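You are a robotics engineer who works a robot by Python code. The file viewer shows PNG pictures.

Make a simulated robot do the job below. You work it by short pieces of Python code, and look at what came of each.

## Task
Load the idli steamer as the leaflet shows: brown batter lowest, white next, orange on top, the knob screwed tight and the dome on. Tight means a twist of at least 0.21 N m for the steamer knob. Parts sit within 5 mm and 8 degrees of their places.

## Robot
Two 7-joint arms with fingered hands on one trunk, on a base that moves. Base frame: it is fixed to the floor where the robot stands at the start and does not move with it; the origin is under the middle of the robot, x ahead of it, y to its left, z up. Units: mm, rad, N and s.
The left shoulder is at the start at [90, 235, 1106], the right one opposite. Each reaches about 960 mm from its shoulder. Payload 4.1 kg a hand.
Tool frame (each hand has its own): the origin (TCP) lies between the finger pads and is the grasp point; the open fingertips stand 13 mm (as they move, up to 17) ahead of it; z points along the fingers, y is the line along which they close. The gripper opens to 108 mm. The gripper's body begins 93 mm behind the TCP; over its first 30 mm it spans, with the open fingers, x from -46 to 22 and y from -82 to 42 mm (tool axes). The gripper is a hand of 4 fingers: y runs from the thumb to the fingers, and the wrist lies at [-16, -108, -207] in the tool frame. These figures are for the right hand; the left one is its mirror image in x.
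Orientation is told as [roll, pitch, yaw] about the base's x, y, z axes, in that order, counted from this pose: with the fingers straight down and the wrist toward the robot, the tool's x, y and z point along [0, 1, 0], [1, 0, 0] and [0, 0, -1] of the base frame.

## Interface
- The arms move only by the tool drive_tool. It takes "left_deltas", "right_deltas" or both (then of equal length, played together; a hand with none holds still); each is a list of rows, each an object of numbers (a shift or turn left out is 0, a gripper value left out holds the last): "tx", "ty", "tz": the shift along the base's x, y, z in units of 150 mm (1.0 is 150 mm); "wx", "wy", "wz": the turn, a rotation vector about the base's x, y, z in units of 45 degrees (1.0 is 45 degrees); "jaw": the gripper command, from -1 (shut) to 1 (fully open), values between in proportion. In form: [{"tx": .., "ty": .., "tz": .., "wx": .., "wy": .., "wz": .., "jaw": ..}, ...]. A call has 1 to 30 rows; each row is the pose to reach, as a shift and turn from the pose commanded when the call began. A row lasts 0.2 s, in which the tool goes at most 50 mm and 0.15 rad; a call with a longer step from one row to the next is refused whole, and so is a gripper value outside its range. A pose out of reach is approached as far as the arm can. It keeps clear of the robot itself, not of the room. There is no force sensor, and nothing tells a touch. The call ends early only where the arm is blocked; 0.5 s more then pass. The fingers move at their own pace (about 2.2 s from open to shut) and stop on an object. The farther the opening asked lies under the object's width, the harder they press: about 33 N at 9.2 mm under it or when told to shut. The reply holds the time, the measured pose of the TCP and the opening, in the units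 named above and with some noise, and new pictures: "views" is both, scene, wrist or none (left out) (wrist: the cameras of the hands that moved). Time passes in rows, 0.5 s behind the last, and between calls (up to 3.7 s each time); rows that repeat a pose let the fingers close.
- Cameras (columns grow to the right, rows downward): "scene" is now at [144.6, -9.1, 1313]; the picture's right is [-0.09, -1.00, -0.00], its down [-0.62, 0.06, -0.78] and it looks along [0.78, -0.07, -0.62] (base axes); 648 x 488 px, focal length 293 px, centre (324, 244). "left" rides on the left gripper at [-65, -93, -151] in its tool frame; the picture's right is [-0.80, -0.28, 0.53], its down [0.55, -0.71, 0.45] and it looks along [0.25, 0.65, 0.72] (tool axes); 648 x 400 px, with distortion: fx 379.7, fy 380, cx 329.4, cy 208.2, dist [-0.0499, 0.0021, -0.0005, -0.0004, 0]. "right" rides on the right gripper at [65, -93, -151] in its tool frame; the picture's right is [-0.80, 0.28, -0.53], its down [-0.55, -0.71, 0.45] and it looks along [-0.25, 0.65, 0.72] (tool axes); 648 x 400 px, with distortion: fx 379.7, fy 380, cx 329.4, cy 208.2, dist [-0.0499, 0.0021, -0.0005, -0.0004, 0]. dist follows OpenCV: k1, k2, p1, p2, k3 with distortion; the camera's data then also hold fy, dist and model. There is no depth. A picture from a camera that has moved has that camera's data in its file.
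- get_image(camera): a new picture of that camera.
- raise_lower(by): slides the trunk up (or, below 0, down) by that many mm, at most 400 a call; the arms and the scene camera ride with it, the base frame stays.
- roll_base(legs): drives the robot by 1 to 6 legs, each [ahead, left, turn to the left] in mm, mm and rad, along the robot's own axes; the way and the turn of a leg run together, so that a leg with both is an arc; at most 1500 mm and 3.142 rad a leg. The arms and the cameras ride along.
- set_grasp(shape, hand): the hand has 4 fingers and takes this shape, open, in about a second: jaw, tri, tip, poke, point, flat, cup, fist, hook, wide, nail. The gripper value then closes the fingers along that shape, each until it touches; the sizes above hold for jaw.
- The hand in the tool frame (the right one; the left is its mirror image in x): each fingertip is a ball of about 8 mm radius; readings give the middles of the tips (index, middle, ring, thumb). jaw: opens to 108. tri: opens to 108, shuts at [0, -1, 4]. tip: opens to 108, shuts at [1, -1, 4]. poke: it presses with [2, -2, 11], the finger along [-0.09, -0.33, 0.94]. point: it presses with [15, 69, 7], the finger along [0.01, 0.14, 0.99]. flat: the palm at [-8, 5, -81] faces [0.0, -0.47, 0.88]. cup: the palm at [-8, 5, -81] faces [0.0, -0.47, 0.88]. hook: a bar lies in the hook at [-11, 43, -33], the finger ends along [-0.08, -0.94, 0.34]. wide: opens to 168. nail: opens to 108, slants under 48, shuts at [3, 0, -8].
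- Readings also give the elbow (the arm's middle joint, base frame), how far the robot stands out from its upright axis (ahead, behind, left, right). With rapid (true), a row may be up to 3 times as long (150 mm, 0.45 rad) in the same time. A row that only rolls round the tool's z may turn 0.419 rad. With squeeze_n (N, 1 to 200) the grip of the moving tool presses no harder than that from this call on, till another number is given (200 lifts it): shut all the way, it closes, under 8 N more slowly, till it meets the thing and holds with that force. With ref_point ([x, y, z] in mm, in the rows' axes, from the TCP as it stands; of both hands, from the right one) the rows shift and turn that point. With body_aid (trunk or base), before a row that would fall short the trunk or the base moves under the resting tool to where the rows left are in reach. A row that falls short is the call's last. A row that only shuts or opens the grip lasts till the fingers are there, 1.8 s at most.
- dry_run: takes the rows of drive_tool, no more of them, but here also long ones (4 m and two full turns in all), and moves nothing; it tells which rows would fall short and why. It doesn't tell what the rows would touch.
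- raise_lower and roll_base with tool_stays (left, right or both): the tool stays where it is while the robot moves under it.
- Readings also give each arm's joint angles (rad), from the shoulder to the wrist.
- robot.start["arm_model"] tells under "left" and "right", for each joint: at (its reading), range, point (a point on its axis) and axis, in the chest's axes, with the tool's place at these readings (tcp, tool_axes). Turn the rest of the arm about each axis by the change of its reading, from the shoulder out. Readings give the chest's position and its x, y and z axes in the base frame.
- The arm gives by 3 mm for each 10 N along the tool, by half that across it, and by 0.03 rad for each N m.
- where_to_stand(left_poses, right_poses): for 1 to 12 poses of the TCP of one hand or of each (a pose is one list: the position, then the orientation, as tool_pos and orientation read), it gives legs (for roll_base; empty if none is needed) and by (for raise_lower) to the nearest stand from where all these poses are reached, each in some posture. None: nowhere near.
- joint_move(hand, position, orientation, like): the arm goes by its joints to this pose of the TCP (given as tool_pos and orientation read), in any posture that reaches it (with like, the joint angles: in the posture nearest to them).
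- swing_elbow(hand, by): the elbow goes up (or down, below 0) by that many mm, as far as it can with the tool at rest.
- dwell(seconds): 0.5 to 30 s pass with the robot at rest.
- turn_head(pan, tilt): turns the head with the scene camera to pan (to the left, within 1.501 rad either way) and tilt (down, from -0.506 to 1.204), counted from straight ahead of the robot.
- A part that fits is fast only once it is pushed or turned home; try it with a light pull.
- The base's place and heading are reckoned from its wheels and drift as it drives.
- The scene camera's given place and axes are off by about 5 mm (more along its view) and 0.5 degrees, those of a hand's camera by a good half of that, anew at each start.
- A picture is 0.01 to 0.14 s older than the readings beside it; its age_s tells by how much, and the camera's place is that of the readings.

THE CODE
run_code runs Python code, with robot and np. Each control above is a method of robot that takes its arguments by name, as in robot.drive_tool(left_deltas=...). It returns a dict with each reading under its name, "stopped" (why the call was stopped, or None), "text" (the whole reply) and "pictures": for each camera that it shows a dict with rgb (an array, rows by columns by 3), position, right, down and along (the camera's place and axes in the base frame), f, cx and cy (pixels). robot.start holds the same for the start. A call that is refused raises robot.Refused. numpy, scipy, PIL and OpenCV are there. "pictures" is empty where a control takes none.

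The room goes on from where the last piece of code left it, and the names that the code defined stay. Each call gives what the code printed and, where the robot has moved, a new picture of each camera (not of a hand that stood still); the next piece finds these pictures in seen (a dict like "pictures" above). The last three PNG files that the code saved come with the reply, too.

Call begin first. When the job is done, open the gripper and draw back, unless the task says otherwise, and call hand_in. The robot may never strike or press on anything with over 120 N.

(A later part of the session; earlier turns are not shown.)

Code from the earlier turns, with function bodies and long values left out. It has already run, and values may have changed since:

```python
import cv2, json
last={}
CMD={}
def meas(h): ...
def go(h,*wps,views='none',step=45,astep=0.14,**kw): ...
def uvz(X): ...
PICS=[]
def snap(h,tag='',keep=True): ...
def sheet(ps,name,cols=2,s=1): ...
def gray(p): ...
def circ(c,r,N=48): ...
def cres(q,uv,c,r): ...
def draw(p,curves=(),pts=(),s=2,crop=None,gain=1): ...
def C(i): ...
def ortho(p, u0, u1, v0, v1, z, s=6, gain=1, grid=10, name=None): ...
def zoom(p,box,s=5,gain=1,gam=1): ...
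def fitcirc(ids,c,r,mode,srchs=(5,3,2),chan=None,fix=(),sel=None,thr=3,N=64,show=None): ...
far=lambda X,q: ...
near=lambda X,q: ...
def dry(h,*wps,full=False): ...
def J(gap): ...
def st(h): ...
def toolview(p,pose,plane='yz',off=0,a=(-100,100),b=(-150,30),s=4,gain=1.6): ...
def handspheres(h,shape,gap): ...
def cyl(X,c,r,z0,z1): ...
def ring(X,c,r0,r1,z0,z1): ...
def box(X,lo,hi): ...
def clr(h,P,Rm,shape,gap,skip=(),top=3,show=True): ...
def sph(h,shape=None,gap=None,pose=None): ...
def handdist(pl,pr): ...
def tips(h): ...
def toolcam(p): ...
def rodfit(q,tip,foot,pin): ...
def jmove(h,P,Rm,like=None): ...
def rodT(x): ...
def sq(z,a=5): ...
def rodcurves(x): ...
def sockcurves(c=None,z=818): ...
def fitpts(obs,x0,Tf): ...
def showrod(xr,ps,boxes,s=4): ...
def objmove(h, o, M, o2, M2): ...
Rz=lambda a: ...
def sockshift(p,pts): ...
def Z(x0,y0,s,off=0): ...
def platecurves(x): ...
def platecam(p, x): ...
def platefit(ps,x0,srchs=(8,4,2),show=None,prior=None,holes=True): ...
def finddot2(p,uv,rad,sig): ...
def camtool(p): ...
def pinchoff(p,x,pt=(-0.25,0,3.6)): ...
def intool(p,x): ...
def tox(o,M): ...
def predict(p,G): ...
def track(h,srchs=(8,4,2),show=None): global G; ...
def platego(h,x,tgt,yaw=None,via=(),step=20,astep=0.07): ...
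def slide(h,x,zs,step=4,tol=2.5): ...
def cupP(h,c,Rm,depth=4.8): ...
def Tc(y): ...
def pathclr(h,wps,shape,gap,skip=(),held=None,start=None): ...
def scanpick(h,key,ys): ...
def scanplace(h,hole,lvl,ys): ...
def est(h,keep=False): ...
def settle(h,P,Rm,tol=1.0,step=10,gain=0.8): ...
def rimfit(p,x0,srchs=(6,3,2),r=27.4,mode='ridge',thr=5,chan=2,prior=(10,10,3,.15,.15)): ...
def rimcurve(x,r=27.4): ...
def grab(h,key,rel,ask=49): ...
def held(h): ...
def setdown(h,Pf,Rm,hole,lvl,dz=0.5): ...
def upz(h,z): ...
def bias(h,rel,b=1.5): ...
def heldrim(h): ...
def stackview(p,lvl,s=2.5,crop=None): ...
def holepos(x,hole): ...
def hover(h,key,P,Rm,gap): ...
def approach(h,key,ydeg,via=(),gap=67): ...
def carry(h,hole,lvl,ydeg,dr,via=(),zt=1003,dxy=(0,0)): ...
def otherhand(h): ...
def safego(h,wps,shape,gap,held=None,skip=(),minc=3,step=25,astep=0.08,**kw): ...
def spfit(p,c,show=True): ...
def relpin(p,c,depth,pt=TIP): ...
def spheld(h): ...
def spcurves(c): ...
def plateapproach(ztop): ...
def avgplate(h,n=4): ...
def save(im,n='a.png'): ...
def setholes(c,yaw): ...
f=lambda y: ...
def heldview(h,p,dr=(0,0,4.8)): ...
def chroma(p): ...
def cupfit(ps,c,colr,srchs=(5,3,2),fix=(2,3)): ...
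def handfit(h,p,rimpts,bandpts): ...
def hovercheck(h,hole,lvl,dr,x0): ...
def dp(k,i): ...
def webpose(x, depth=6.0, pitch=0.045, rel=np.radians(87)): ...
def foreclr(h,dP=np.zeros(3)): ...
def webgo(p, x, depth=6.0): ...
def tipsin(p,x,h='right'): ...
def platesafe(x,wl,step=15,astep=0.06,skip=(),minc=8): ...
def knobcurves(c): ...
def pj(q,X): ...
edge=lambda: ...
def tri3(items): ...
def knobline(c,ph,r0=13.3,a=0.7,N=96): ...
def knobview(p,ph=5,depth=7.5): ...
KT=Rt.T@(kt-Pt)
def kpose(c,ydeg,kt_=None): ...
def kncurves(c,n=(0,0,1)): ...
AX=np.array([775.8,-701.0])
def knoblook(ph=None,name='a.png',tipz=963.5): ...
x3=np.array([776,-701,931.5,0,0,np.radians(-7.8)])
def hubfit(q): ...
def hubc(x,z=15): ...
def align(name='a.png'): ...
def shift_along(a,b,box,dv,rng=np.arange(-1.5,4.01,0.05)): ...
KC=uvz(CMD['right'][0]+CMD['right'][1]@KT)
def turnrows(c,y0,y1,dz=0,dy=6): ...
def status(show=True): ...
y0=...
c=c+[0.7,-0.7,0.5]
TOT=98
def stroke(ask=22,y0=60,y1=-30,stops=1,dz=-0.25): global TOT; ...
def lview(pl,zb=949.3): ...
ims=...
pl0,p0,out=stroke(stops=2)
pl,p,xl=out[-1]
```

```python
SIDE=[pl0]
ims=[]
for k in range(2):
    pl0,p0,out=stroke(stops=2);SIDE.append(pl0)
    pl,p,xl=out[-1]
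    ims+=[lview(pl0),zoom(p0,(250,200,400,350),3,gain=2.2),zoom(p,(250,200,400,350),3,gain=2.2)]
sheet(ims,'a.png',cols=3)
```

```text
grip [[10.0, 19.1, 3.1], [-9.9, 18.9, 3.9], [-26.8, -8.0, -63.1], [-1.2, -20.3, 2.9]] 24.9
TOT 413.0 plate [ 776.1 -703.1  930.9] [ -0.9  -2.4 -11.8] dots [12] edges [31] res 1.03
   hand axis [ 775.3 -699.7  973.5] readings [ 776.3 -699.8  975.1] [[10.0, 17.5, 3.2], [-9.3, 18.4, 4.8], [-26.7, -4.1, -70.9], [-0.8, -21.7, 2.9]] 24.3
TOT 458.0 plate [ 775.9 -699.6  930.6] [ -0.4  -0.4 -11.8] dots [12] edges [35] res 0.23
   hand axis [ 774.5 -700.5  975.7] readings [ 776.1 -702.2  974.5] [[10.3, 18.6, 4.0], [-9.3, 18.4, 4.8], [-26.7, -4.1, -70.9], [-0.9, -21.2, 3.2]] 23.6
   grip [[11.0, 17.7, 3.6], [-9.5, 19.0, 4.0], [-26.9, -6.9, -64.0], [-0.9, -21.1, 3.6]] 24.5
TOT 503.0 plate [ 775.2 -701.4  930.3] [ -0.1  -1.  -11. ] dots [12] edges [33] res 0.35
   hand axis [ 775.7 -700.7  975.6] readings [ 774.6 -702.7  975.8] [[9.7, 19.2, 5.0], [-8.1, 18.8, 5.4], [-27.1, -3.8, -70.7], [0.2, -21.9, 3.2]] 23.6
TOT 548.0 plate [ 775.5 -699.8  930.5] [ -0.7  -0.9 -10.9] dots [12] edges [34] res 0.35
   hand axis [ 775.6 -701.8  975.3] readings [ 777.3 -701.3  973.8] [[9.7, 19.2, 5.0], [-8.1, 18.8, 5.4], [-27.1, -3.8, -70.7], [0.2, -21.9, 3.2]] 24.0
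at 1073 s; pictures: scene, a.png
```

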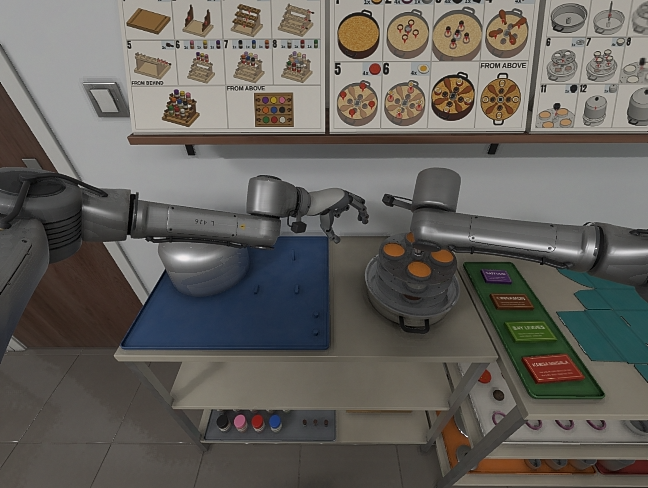

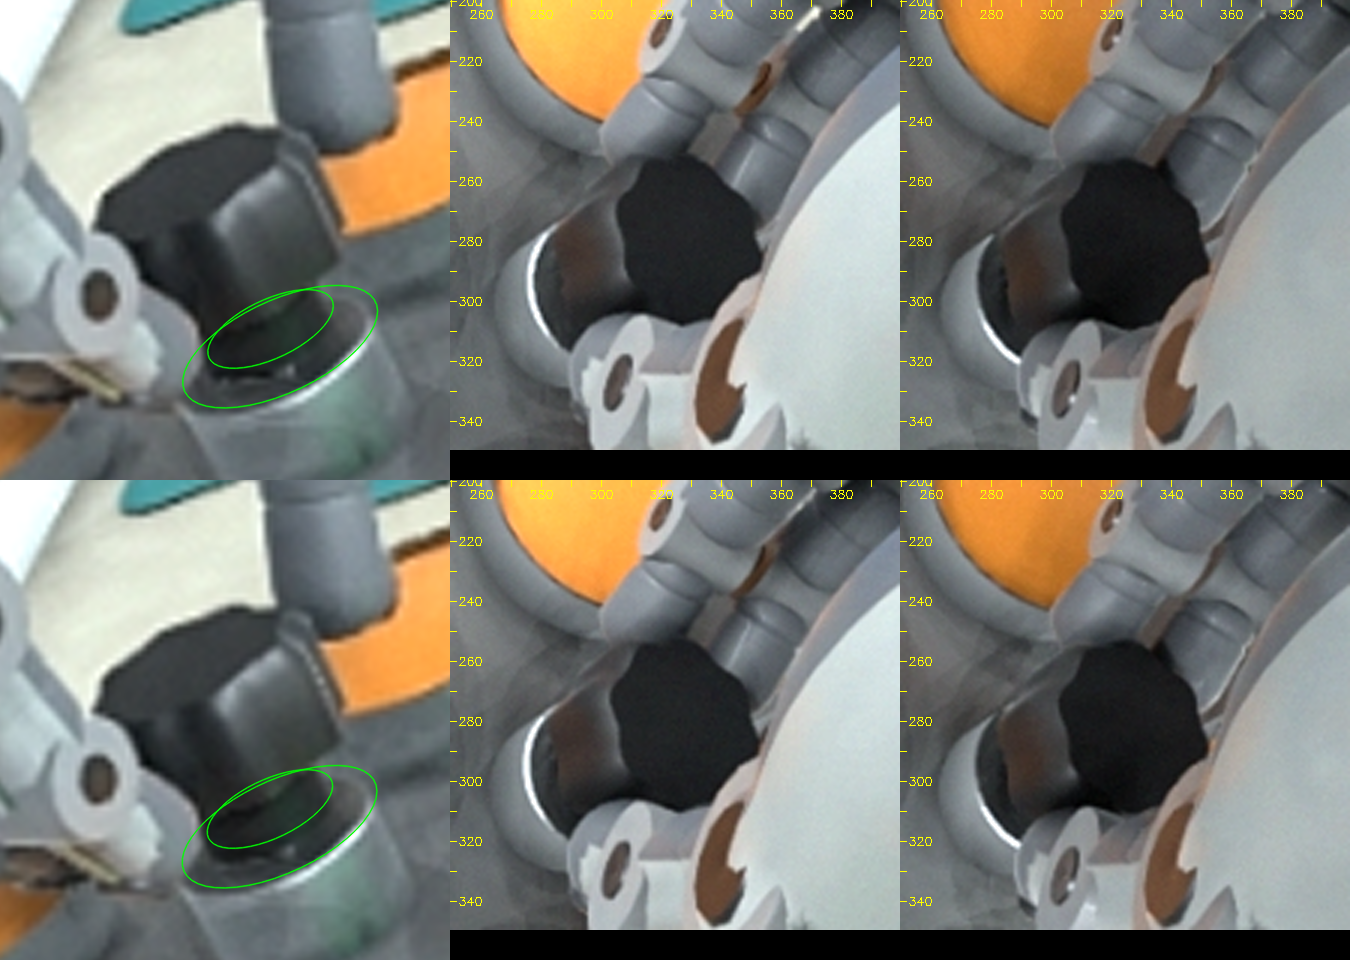

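```python
L=[p for p in PICS if p['h']=='left' and p['tag']=='knob'];print([p['i'] for p in L],[p['i'] for p in SIDE])
def tm(p0,p1,box,r=4):
    x0,y0,x1,y1=box;s=8
    g0=cv2.resize(gray(p0).astype(np.float32),None,fx=s,fy=s,interpolation=cv2.INTER_CUBIC);g1=cv2.resize(gray(p1).astype(np.float32),None,fx=s,fy=s,interpolation=cv2.INTER_CUBIC)
    T=g0[y0*s:y1*s,x0*s:x1*s];I=g1[(y0-r)*s:(y1+r)*s,(x0-r)*s:(x1+r)*s]
    m=cv2.matchTemplate(I,T,cv2.TM_CCOEFF_NORMED);iy,ix=np.unravel_index(m.argmax(),m.shape)
    return np.array([ix/s-r,iy/s-r]),float(m.max())
for q in SIDE:
    print(q['i'],tm(SIDE[0],q,(438,128,466,146)),tm(SIDE[0],q,(462,166,490,186)))
print(pj(SIDE[0],[[*AX,975],[*AX,974]]))
```

```text
[294, 307, 309, 311, 313, 315, 317, 319, 321, 323, 325, 327, 329, 331, 333, 335, 337, 339, 341, 343, 345, 347, 349, 351, 353, 355, 357, 359, 361, 363] [347, 353, 359]
347 (array([0., 0.]), 1.0) (array([0., 0.]), 1.0)
353 (array([0.2, 0.1]), 0.9952030777931213) (array([0.2, 0. ]), 0.970504105091095)
359 (array([0.2, 0.4]), 0.9910960793495178) (array([0.2, 0. ]), 0.9709285497665405)
[[451.5 139.1]
 [452.  140.2]]
at 1073 s; pictures: none, as the robot has not moved
```

```python
for q in L:
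    a,b=tm(SIDE[0],q,(438,128,466,146)),tm(SIDE[0],q,(462,166,490,186))
    if a[1]>0.97: print(q['i'],a[0].round(2).tolist(),round(a[1],3),b[0].round(2).tolist(),round(b[1],3))
def sink(q):
    a,b=tm(SIDE[0],q,(438,128,466,146)),tm(SIDE[0],q,(462,166,490,186));d=a[0]-b[0]
    print('   sink mm %.2f'%(d@np.array([.5,1.1])/1.46),'px',a[0].tolist(),b[0].tolist(),round(a[1],3))
ims=[]
for k in range(2):
    pl0,p0,out=stroke(stops=2);SIDE.append(pl0);sink(pl0)
    pl,p,xl=out[-1]
    ims+=[lview(pl0),zoom(p0,(250,200,400,350),3,gain=2.2),zoom(p,(250,200,400,350),3,gain=2.2)]
sheet(ims,'a.png',cols=3)
```

```text
339 [-0.75, -0.12] 0.996 [-0.38, 0.12] 0.966
343 [-0.75, -0.38] 0.995 [-0.62, -0.12] 0.969
347 [0.0, 0.0] 1.0 [0.0, 0.0] 1.0
349 [3.0, -1.62] 0.994 [2.88, -1.5] 0.957
353 [0.25, 0.12] 0.995 [0.25, 0.0] 0.971
355 [1.5, 0.0] 0.995 [1.25, -0.12] 0.958
359 [0.25, 0.38] 0.991 [0.25, 0.0] 0.971
361 [2.75, -0.25] 0.991 [2.62, -0.75] 0.965
   grip [[9.6, 20.2, 3.7], [-9.5, 21.6, 3.7], [-26.9, -7.6, -64.9], [-1.1, -19.6, 2.1]] 25.7
TOT 593.0 plate [ 778.5 -703.5  929.6] [ -2.3  -0.2 -11.1] dots [12] edges [26] res 0.48
   hand axis [ 775.9 -699.6  975. ] readings [ 775.7 -699.6  974. ] [[9.8, 19.4, 4.7], [-8.8, 19.3, 3.9], [-27.0, -6.1, -70.8], [-1.7, -19.8, 3.0]] 25.1
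TOT 638.0 plate [ 774.1 -697.1  932.7] [ 3.7  0.6 -9. ] dots [9] edges [22] res 0.68
   hand axis [ 774.7 -700.4  972.8] readings [ 776.6 -701.2  974.9] [[9.8, 19.4, 4.7], [-8.7, 20.8, 3.9], [-27.0, -6.1, -70.8], [-1.7, -20.7, 2.6]] 24.7
   sink mm 0.61 px [0.375, 0.75] [0.25, 0.0] 0.988
   grip [[9.7, 21.0, 3.5], [-10.5, 19.6, 4.0], [-27.5, -7.0, -61.6], [-1.0, -18.8, 2.7]] 25.7
TOT 683.0 plate [ 774.6 -701.2  929.6] [-3.2 -3.7 -9.2] dots [9] edges [39] res 0.96
   hand axis [ 776.  -700.6  973.8] readings [ 777.2 -702.2  973.8] [[9.5, 20.9, 4.7], [-9.7, 20.1, 3.6], [-29.1, -3.7, -70.7], [-1.0, -21.0, 3.1]] 24.2
TOT 728.0 plate [ 773.6 -698.1  931.7] [ 2.4 -0.7 -7.3] dots [9] edges [20] res 0.45
   hand axis [ 775.  -702.1  974.8] readings [ 776.7 -701.2  974.2] [[10.3, 21.4, 3.6], [-9.2, 20.3, 4.7], [-29.1, -3.7, -70.7], [-1.1, -19.3, 3.1]] 23.6
   sink mm 0.80 px [0.125, 1.125] [0.25, 0.0] 0.971
at 1093 s; pictures: scene, a.png
```

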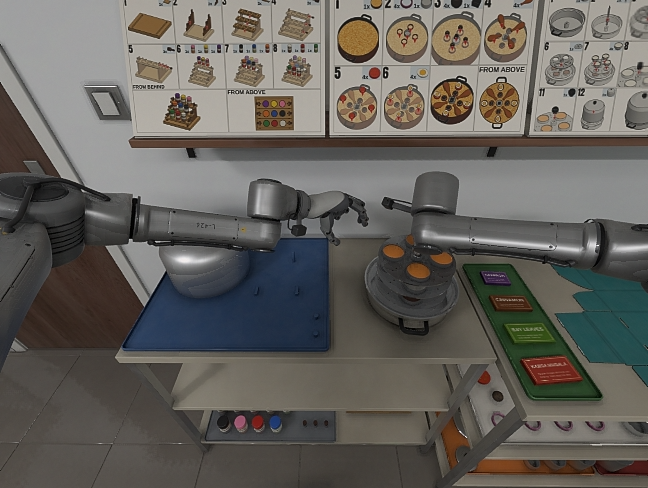

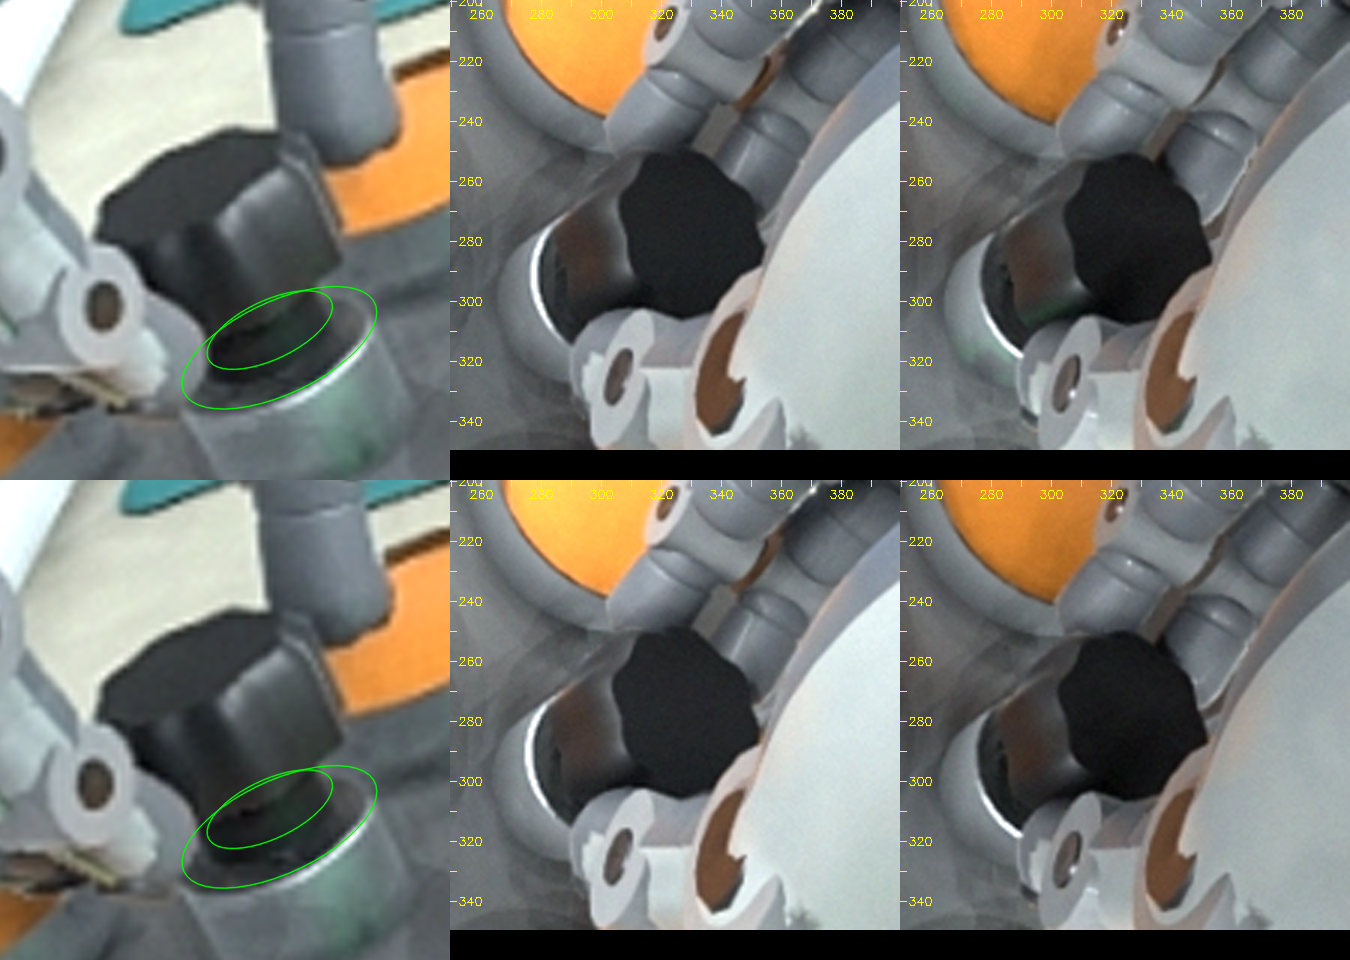

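```python
print(x3,np.degrees(x3[5]))
pl=snap('left','knob')
for yd in (-8,-12,-16,-20,-24):
    x0=x3.copy();x0[5]=np.radians(yd);xx=platefit([pl],x0,(5,3,2),holes=False,prior=np.array([5,5,1,.01,.01,.05]))
sheet([SIDE[0],pl],'a.png',cols=1,s=2)
```

```text
[ 776.  -701.   931.5    0.     0.    -0.1] -7.8
plate [ 776.9 -699.5  930.6] [ -0.3   0.1 -11.8] dots [11] edges [33] res 0.21
plate [ 777.  -699.8  930.4] [ -0.4   0.1 -11.7] dots [10] edges [32] res 0.22
plate [ 776.9 -699.7  930.5] [ -0.4   0.1 -11.7] dots [10] edges [34] res 0.19
plate [ 775.6 -701.   932.9] [ -3.3   0.5 -13.1] dots [8] edges [21] res 0.71
plate [ 779.7 -707.2  932.3] [  0.7   2.4 -28.7] dots [9] edges [22] res 0.53
at 1093 s; pictures: a.png
```

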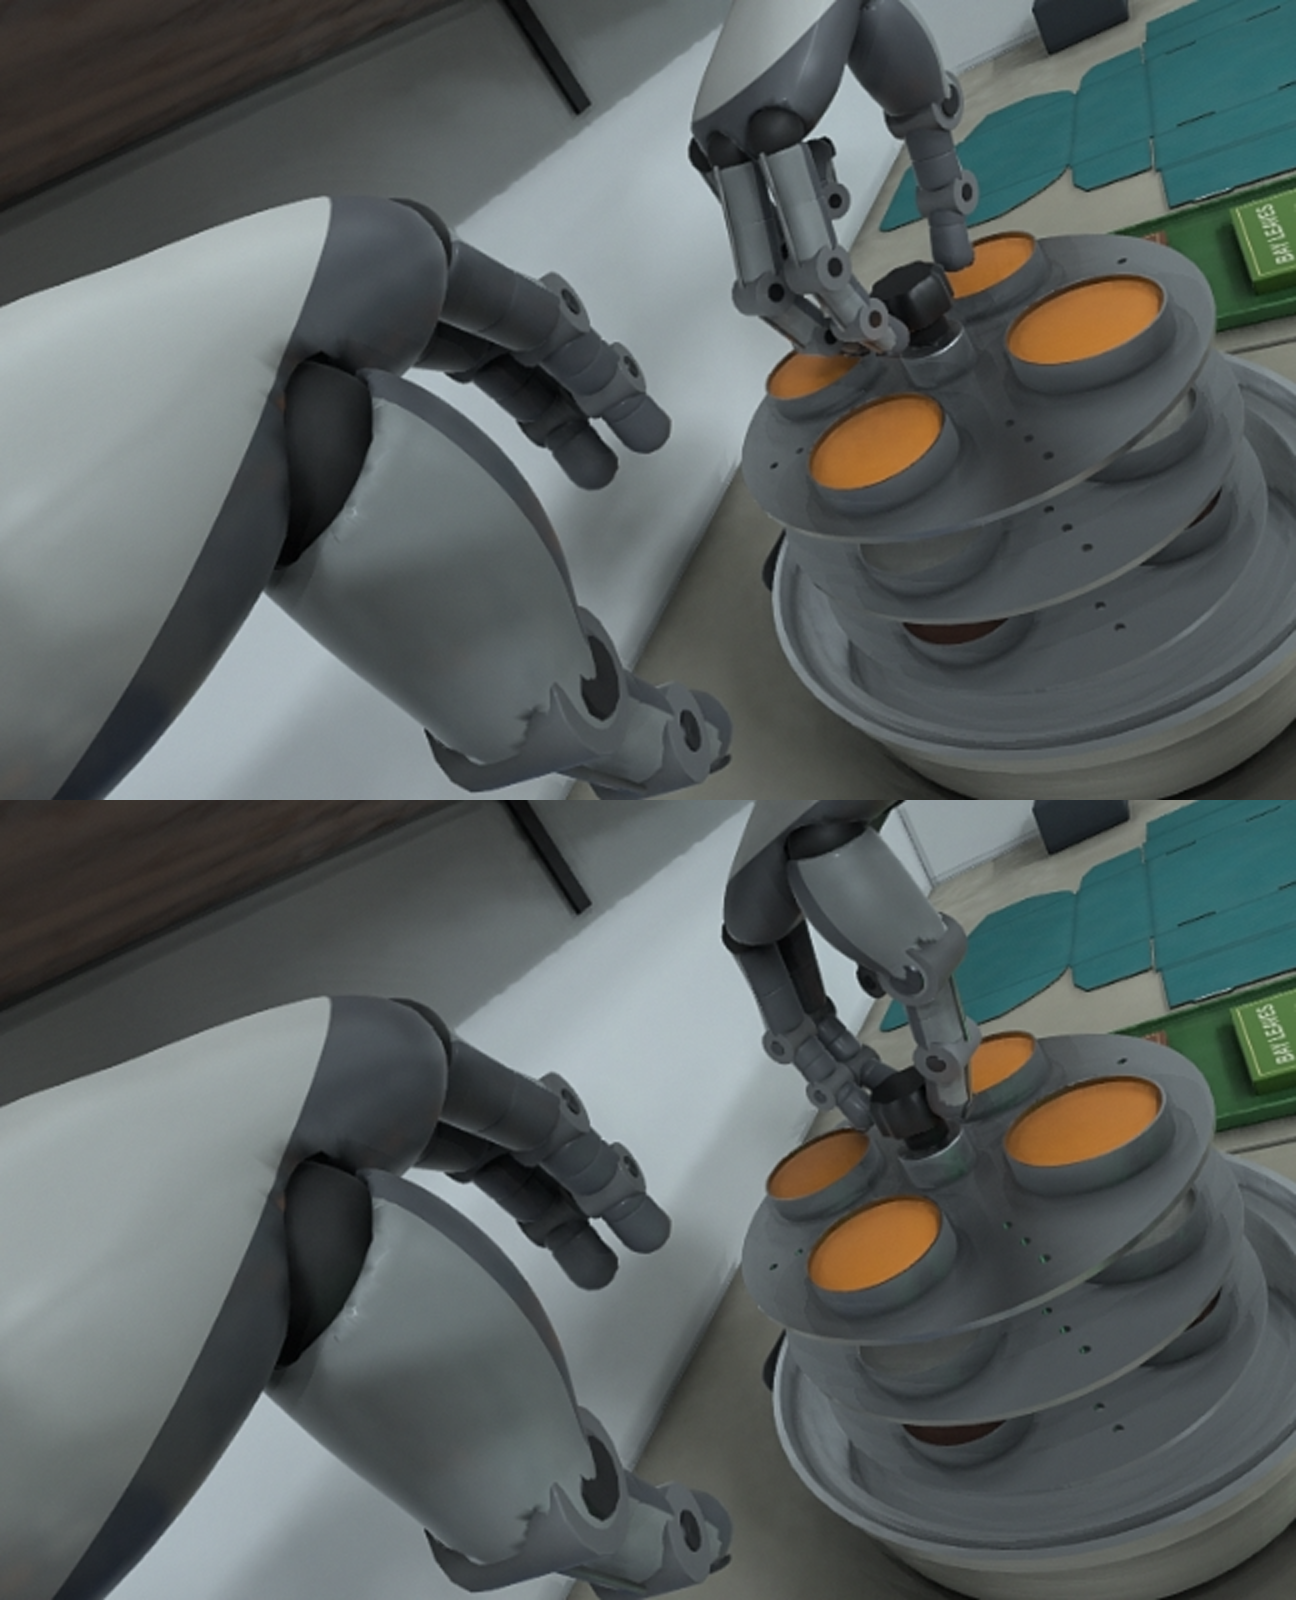

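```python
x3[5]=np.radians(-11.7)
def strokes(n,**kw):
    ims=[]
    for k in range(n):
        pl0,p0,out=stroke(**kw);SIDE.append(pl0);sink(pl0)
        pl,p,xl=out[-1]
        ims+=[lview(pl0,946.3),zoom(p0,(250,200,400,350),3,gain=2.2),zoom(p,(250,200,400,350),3,gain=2.2)]
    sheet(ims,'a.png',cols=3)
strokes(2,stops=2,dz=-0.15)
```

```text
grip [[10.4, 20.4, 4.0], [-10.7, 20.5, 3.5], [-27.0, -7.3, -64.9], [-0.9, -19.6, 3.1]] 25.2
TOT 773.0 plate [ 777.3 -702.8  929.7] [ -1.   -0.8 -12.2] dots [12] edges [31] res 0.69
   hand axis [ 776.7 -701.3  973.7] readings [ 777.4 -701.1  973.5] [[10.4, 20.4, 4.0], [-10.7, 20.5, 3.5], [-28.5, -5.9, -71.4], [-0.9, -19.5, 3.3]] 25.7
TOT 818.0 plate [ 776.6 -699.2  931.1] [ -0.4  -0.1 -11.7] dots [11] edges [31] res 0.14
   hand axis [ 774.8 -700.2  974.5] readings [ 776.3 -700.3  974.1] [[8.9, 19.3, 4.0], [-8.9, 20.0, 3.4], [-28.5, -5.9, -71.4], [-0.9, -19.5, 3.3]] 24.8
   sink mm 0.99 px [0.0, 1.5] [0.125, 0.125] 0.977
   grip [[9.5, 20.0, 4.4], [-9.6, 20.1, 3.8], [-26.8, -7.8, -63.7], [-0.6, -18.7, 1.9]] 25.0
TOT 863.0 plate [ 776.2 -700.4  930.3] [ -0.8  -0.6 -11.7] dots [12] edges [33] res 0.36
   hand axis [ 774.9 -699.   973.3] readings [ 775.7 -699.8  973.6] [[10.3, 18.6, 4.0], [-8.9, 19.7, 3.7], [-27.3, -4.1, -71.2], [-0.4, -21.8, 2.7]] 24.2
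TOT 908.0 plate [ 776.1 -698.9  930.6] [ -0.7  -0.3 -11.1] dots [10] edges [34] res 0.21
   hand axis [ 774.6 -698.9  973.8] readings [ 776.5 -700.   973.6] [[10.3, 18.6, 4.0], [-8.9, 19.7, 3.7], [-27.3, -4.1, -71.2], [-0.6, -20.0, 2.9]] 24.7
   sink mm 1.22 px [0.25, 1.625] [0.25, 0.0] 0.978
at 1113 s; pictures: scene, a.png
```

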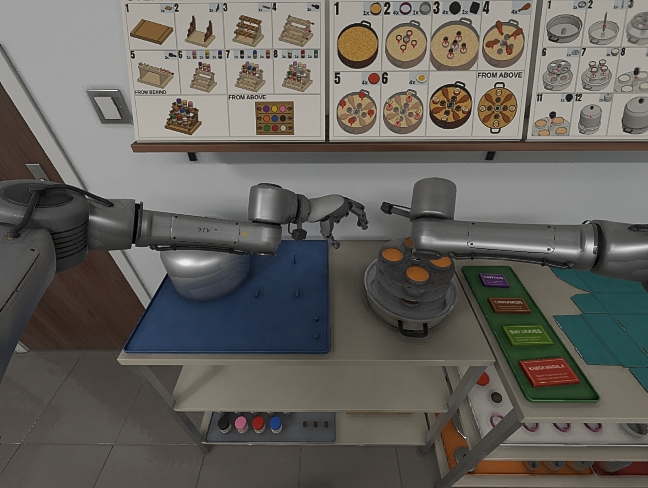

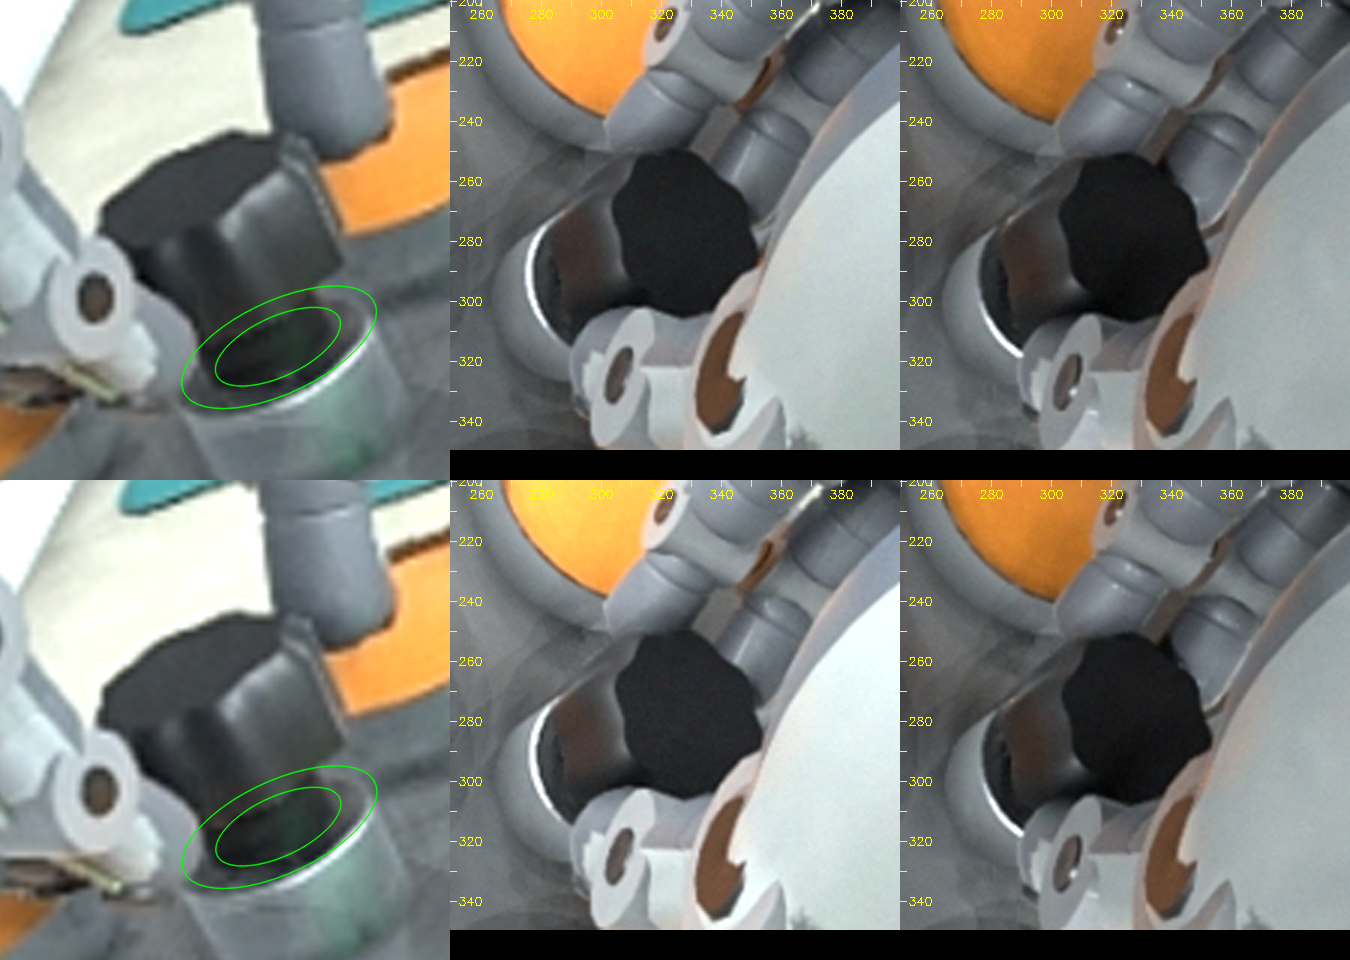

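```python
def stroke(ask=22,y0=60,y1=-30,stops=1,dz=-0.2,lim=2.5):
    global TOT
    yc=np.degrees(np.arctan2(*uvz(CMD['right'][1][:,1])[1::-1]))
    go('right',(None,None,J(40)))
    go('right',*turnrows(c,yc,y0,0,7.5));pl0=snap('left','knob')
    go('right',(None,None,J(ask)));p0=snap('right','knob');print('   grip',last['right_fingertips'],last['right_finger_gap'])
    out=[];global HALT;HALT=False
    ys=np.linspace(y0,y1,stops+1)
    for a,b in zip(ys[:-1],ys[1:]):
        go('right',*turnrows(c,a,b,dz/stops));c[2]+=dz/stops;TOT+=a-b;print('TOT',TOT,end=' ');out.append(status())
        if abs(np.degrees(out[-1][2][5]-x3[5]))>lim: HALT=True;print('HALT: plate turned');break
    return pl0,p0,out
def strokes(n,**kw):
    ims=[]
    for k in range(n):
        pl0,p0,out=stroke(**kw);SIDE.append(pl0);sink(pl0)
        pl,p,xl=out[-1]
        ims+=[lview(pl0,946.3),zoom(p0,(250,200,400,350),3,gain=2.2),zoom(p,(250,200,400,350),3,gain=2.2)]
        if HALT: break
    sheet(ims,'a.png',cols=3)
    return pl0,p0,out
o=strokes(2,stops=4,dz=-0.15)
```

```text
grip [[8.8, 20.6, 4.2], [-9.4, 19.2, 3.9], [-27.2, -7.0, -65.9], [-0.6, -20.3, 2.4]] 25.1
TOT 930.5 plate [ 776.6 -700.7  932.2] [ -3.5   0.3 -11.4] dots [10] edges [27] res 0.60
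   hand axis [ 775.7 -699.4  973.4] readings [ 775.9 -698.7  974. ] [[8.8, 20.6, 4.2], [-9.2, 18.5, 4.2], [-26.9, -4.9, -71.4], [-1.2, -21.0, 2.8]] 25.4
TOT 953.0 plate [ 775.9 -699.7  930.4] [ -0.7  -0.6 -11.3] dots [12] edges [34] res 0.36
   hand axis [ 776.  -699.2  973.7] readings [ 775.7 -699.1  973.9] [[10.2, 19.5, 3.8], [-11.0, 19.2, 3.6], [-26.9, -4.9, -71.4], [-1.2, -21.0, 2.8]] 25.4
TOT 975.5 plate [ 776.7 -702.8  930.4] [ -1.7  -2.1 -11.7] dots [10] edges [34] res 0.72
   hand axis [ 775.2 -699.3  974.6] readings [ 776.2 -701.   973.5] [[8.2, 19.2, 4.5], [-11.0, 19.2, 3.6], [-26.9, -4.9, -71.4], [-1.2, -21.0, 2.8]] 24.8
TOT 998.0 plate [ 776.3 -698.9  930.6] [ -0.8  -0.2 -11.1] dots [10] edges [34] res 0.22
   hand axis [ 774.5 -700.1  974.3] readings [ 775.1 -699.8  973. ] [[9.9, 19.7, 3.9], [-9.2, 19.2, 3.7], [-26.9, -4.9, -71.4], [-0.9, -20.0, 3.8]] 24.8
   sink mm 1.56 px [-0.125, 2.5] [0.0, 0.375] 0.975
   grip [[8.7, 18.6, 3.9], [-9.6, 18.0, 3.3], [-27.0, -7.1, -63.8], [-1.3, -20.0, 2.0]] 24.6
TOT 1020.5 plate [ 776.5 -705.8  929.7] [ -2.8  -1.7 -11.5] dots [10] edges [31] res 0.92
   hand axis [ 775.6 -700.   975.7] readings [ 776.1 -698.4  974.4] [[10.5, 19.4, 4.3], [-9.7, 17.8, 4.6], [-27.8, -5.0, -70.4], [-1.2, -22.5, 2.9]] 24.8
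TOT 1043.0 plate [ 776.2 -700.3  930.4] [ -0.5  -0.5 -11.1] dots [12] edges [33] res 0.29
   hand axis [ 777.2 -699.8  973.4] readings [ 776.5 -699.2  974.3] [[8.5, 18.4, 4.2], [-9.7, 17.8, 4.6], [-27.8, -5.0, -70.4], [-1.2, -22.5, 2.9]] 24.5
TOT 1065.5 plate [ 775.8 -699.5  930.5] [ -0.5  -0.4 -11.6] dots [10] edges [30] res 0.23
   hand axis [ 776.3 -700.6  973.6] readings [ 776.1 -699.6  974.2] [[8.5, 18.4, 4.2], [-9.7, 17.8, 4.6], [-27.8, -5.0, -70.4], [-1.2, -22.5, 2.9]] 25.2
TOT 1088.0 plate [ 776.  -699.   930.6] [ -0.8  -0.4 -11.3] dots [10] edges [35] res 0.23
   hand axis [ 777.  -699.9  973.2] readings [ 776.1 -700.3  973.9] [[8.5, 18.4, 4.2], [-9.1, 17.3, 4.6], [-27.8, -5.0, -70.4], [-1.2, -22.5, 2.9]] 24.0
   sink mm 1.69 px [0.625, 2.0] [0.375, -0.125] 0.965
at 1135 s; pictures: scene, a.png
```

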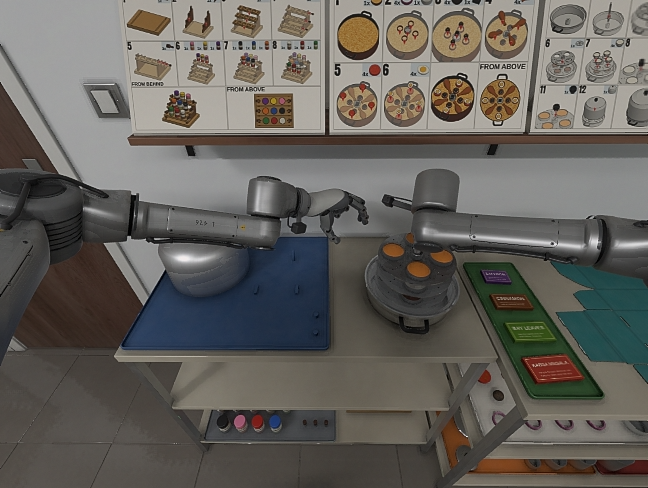

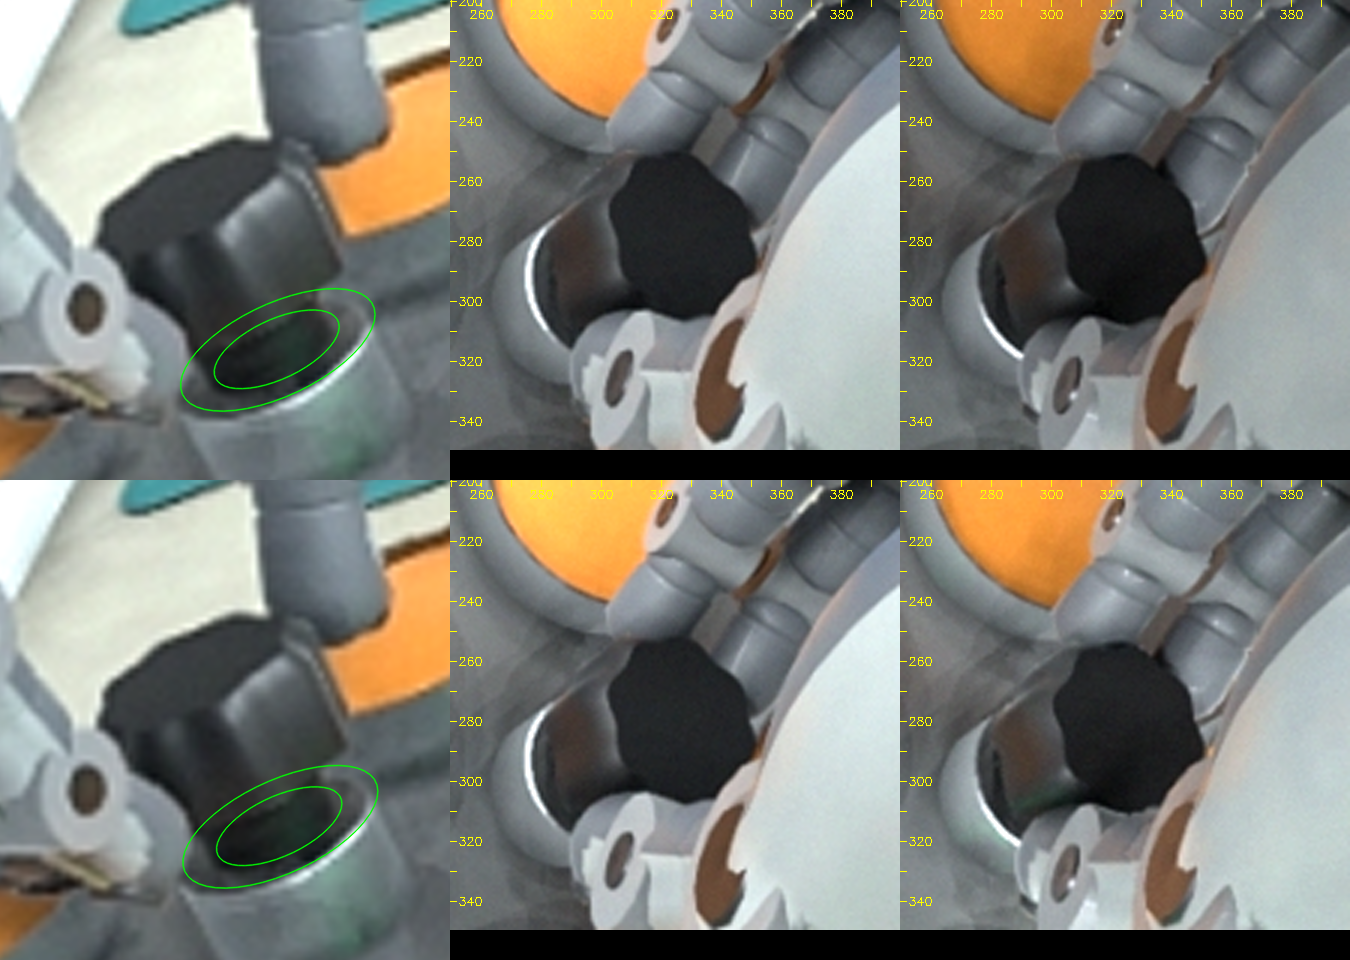

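```python
def strokes(n,**kw):
    ims=[];cols=None
    for k in range(n):
        pl0,p0,out=stroke(**kw);SIDE.append(pl0);sink(pl0)
        row=[zoom(q,(270,230,370,330),3,gain=2.4) for q in [p0]+[o[1] for o in out]]
        row=[draw(pl0,[],[],4,(420,110,495,185),gain=2.0)]+row
        cols=cols or len(row);ims+=row
        if HALT: break
    sheet(ims,'a.png',cols=cols)
    return pl0,p0,out
o=strokes(2,stops=4,dz=-0.15)
```

```text
grip [[9.9, 20.2, 4.8], [-9.7, 19.2, 4.0], [-26.8, -7.5, -65.5], [-0.8, -19.6, 2.5]] 25.2
TOT 1110.5 plate [ 777.3 -703.2  930.4] [ -2.   -1.8 -11.1] dots [11] edges [31] res 0.74
   hand axis [ 776.  -699.1  973.7] readings [ 777.3 -700.3  972.6] [[9.9, 20.2, 4.8], [-8.3, 19.2, 4.0], [-26.4, -5.0, -70.7], [-1.3, -20.7, 2.5]] 24.3
TOT 1133.0 plate [ 775.5 -699.4  930.5] [ -0.7  -0.7 -11.3] dots [12] edges [32] res 0.33
   hand axis [ 776.2 -700.5  973.3] readings [ 776.3 -700.8  972.2] [[10.5, 19.3, 4.9], [-10.2, 19.1, 4.7], [-27.0, -4.9, -69.3], [-1.3, -20.7, 2.5]] 22.9
TOT 1155.5 plate [ 775.8 -699.3  930.6] [ -0.7  -0.6 -11.1] dots [11] edges [34] res 0.32
   hand axis [ 774.7 -700.4  974.3] readings [ 776.5 -701.6  972.2] [[10.2, 19.9, 5.1], [-8.2, 18.9, 5.4], [-27.0, -4.9, -69.3], [-1.3, -20.7, 2.5]] 23.1
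TOT 1178.0 plate [ 776.4 -699.3  930.6] [ -1.1  -0.5 -10.9] dots [10] edges [37] res 0.34
   hand axis [ 775.3 -699.2  973.8] readings [ 776.6 -701.1  973. ] [[9.3, 20.5, 5.2], [-10.2, 19.4, 4.2], [-27.8, -4.7, -67.7], [-1.3, -20.7, 2.5]] 24.0
   sink mm 1.98 px [0.125, 3.0] [0.125, 0.375] 0.971
   grip [[10.6, 19.3, 4.4], [-10.5, 18.8, 3.6], [-28.1, -8.0, -64.3], [-0.5, -20.9, 3.1]] 24.2
TOT 1200.5 plate [ 776.5 -702.   932.1] [ -3.   -0.  -11.2] dots [10] edges [24] res 0.62
   hand axis [ 776.7 -700.3  974.7] readings [ 777.6 -700.3  974.1] [[10.6, 19.3, 4.4], [-9.6, 19.6, 4.4], [-26.6, -4.0, -70.7], [-1.7, -21.0, 3.7]] 24.2
TOT 1223.0 plate [ 776.5 -700.6  930.2] [ -0.8  -0.6 -11.2] dots [12] edges [34] res 0.42
   hand axis [ 776.6 -700.8  973.8] readings [ 778.1 -699.7  975. ] [[10.6, 19.3, 4.4], [-9.6, 19.6, 4.4], [-26.6, -4.0, -70.7], [-0.3, -21.1, 2.6]] 24.0
TOT 1245.5 plate [ 776.2 -702.   930.3] [ -1.5  -1.8 -11.7] dots [10] edges [36] res 0.90
   hand axis [ 775.8 -700.1  973.9] readings [ 777.1 -700.9  973.2] [[8.4, 19.2, 4.9], [-9.5, 19.0, 5.2], [-26.6, -4.0, -70.7], [-1.7, -21.8, 3.0]] 23.1
TOT 1268.0 plate [ 776.3 -698.6  932.1] [ -0.7  -0.2 -10.9] dots [10] edges [34] res 0.16
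   hand axis [ 776.8 -700.4  975.3] readings [ 777.  -700.   974.3] [[9.5, 19.0, 3.8], [-9.7, 18.8, 5.4], [-26.6, -4.0, -70.7], [-1.5, -21.6, 2.6]] 23.9
   sink mm 2.16 px [0.375, 2.875] [0.125, 0.125] 0.965
at 1157 s; pictures: scene, a.png
```

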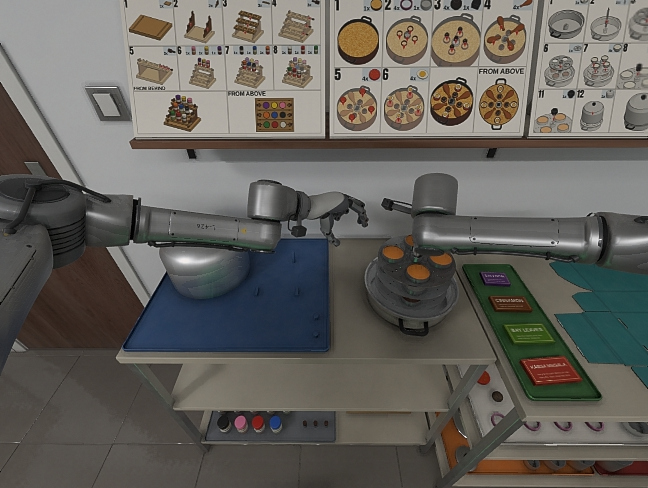

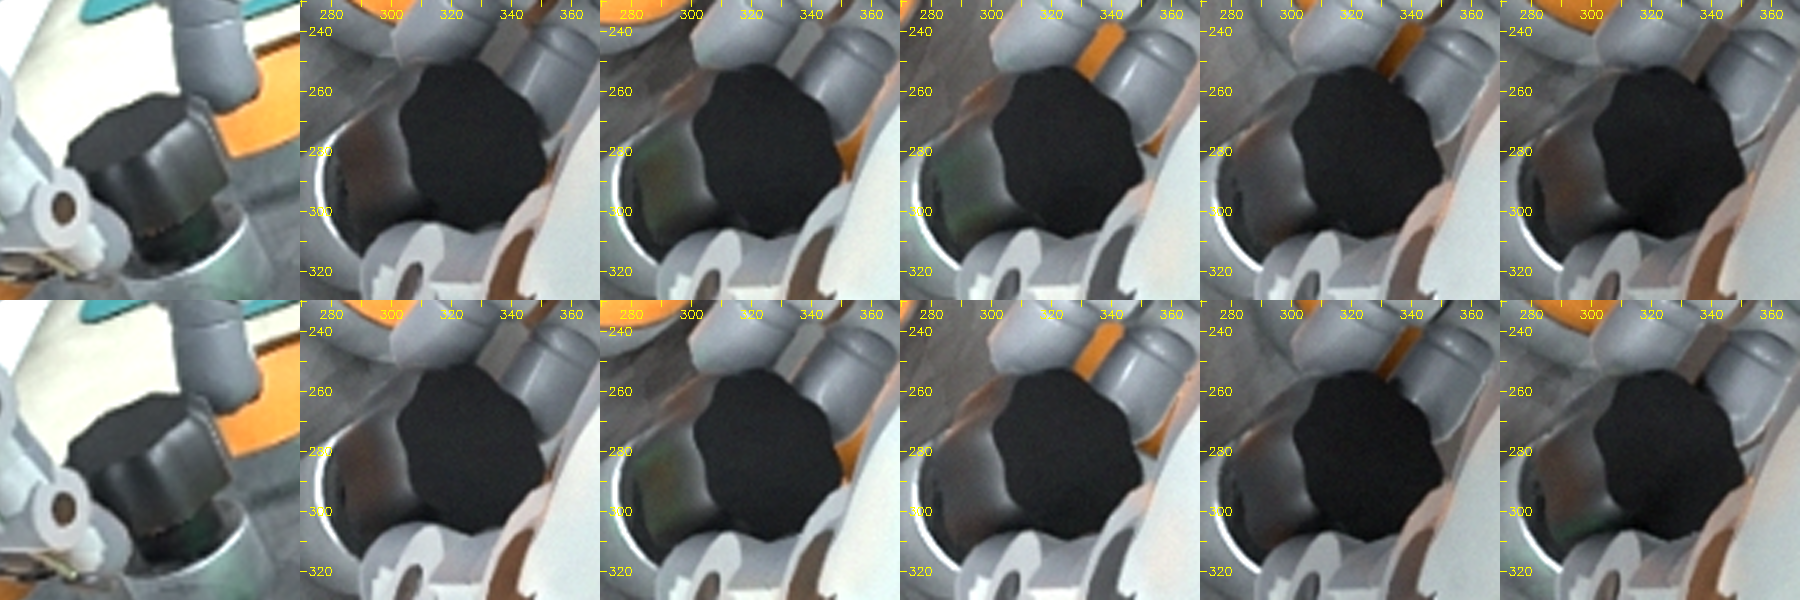

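```python
o=strokes(3,stops=4,dz=-0.2)
```

```text
grip [[10.0, 19.8, 4.1], [-9.8, 19.3, 3.6], [-27.3, -7.8, -64.2], [-1.0, -20.1, 3.5]] 24.7
TOT 1290.5 plate [ 774.7 -700.6  930.3] [ -0.5  -0.3 -11.1] dots [12] edges [33] res 0.26
   hand axis [ 776.5 -698.8  973.7] readings [ 778.  -700.9  973.3] [[10.2, 19.8, 5.2], [-8.3, 19.6, 3.8], [-27.2, -4.1, -71.4], [-0.6, -21.2, 3.2]] 24.0
TOT 1313.0 plate [ 774.7 -700.7  930.2] [ -0.7  -0.6 -11.3] dots [12] edges [34] res 0.37
   hand axis [ 775.8 -700.4  974.3] readings [ 777.4 -700.2  974.2] [[8.7, 19.6, 3.5], [-9.6, 19.0, 4.5], [-27.2, -4.1, -71.4], [-0.6, -21.2, 3.2]] 23.8
TOT 1335.5 plate [ 776.6 -702.1  929.6] [ -2.2  -0.5 -11.2] dots [10] edges [39] res 0.57
   hand axis [ 776.7 -699.4  974.6] readings [ 776.8 -699.9  972.8] [[9.0, 19.8, 5.1], [-9.3, 19.7, 3.9], [-26.7, -4.8, -69.6], [-0.1, -22.2, 2.6]] 24.0
TOT 1358.0 plate [ 776.1 -704.7  929.2] [ -2.5  -2.  -12.3] dots [9] edges [31] res 0.63
   hand axis [ 775.3 -700.8  973.5] readings [ 776.3 -700.2  972.7] [[9.0, 19.7, 3.4], [-10.5, 19.0, 3.9], [-27.6, -3.3, -71.0], [-1.6, -21.1, 3.2]] 24.3
   sink mm 2.39 px [0.125, 3.875] [-0.25, 0.875] 0.96
   grip [[9.7, 19.7, 4.4], [-8.6, 19.1, 3.5], [-27.3, -7.6, -65.5], [-0.9, -19.9, 3.2]] 24.6
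TOT 1380.5 plate [ 777.3 -703.9  929.8] [ -2.8  -0.5 -11.8] dots [10] edges [31] res 0.41
   hand axis [ 777.  -699.2  974.6] readings [ 778.6 -700.   973.5] [[10.5, 19.7, 4.9], [-8.9, 19.8, 4.1], [-27.3, -3.9, -71.2], [-0.5, -22.5, 2.5]] 24.0
TOT 1403.0 plate [ 774.9 -699.8  930.3] [ -0.6  -0.2 -13.2] dots [11] edges [36] res 0.25
   hand axis [ 777.1 -699.4  974.1] readings [ 777.2 -699.6  974.2] [[9.1, 19.7, 5.1], [-8.9, 19.5, 4.4], [-26.7, -4.4, -70.2], [-0.9, -21.4, 3.0]] 24.3
TOT 1425.5 plate [ 777.  -703.3  929.3] [ -2.6  -0.3 -13.2] dots [10] edges [34] res 0.62
   hand axis [ 776.  -700.9  974.7] readings [ 776.9 -700.3  974.1] [[9.7, 19.8, 3.9], [-10.4, 20.8, 3.8], [-26.7, -4.4, -70.2], [-0.9, -21.4, 3.0]] 24.9
TOT 1448.0 plate [ 776.3 -702.6  929.9] [ -2.5  -1.7 -13.4] dots [11] edges [33] res 0.58
   hand axis [ 776.8 -699.   973.6] readings [ 776.2 -699.4  973.7] [[9.7, 19.8, 3.9], [-9.0, 19.1, 4.3], [-26.7, -4.4, -70.2], [-0.9, -21.4, 3.0]] 25.2
   sink mm 2.48 px [1.0, 3.125] [0.625, 0.0] 0.947
   grip [[9.1, 19.5, 4.2], [-10.2, 18.5, 3.6], [-27.0, -7.9, -62.1], [-0.6, -20.1, 1.9]] 27.6
TOT 1470.5 plate [ 776.8 -704.6  928.6] [ -2.6  -1.2 -15.1] dots [10] edges [29] res 0.64
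   hand axis [ 777.5 -700.1  973.4] readings [ 776.6 -700.3  973.5] [[9.4, 18.8, 4.3], [-9.2, 19.0, 4.2], [-27.3, -4.2, -71.4], [-0.7, -21.7, 3.0]] 24.8
HALT: plate turned
   sink mm 2.67 px [0.625, 3.875] [0.25, 0.5] 0.935
at 1187 s; pictures: scene, right, a.png
```

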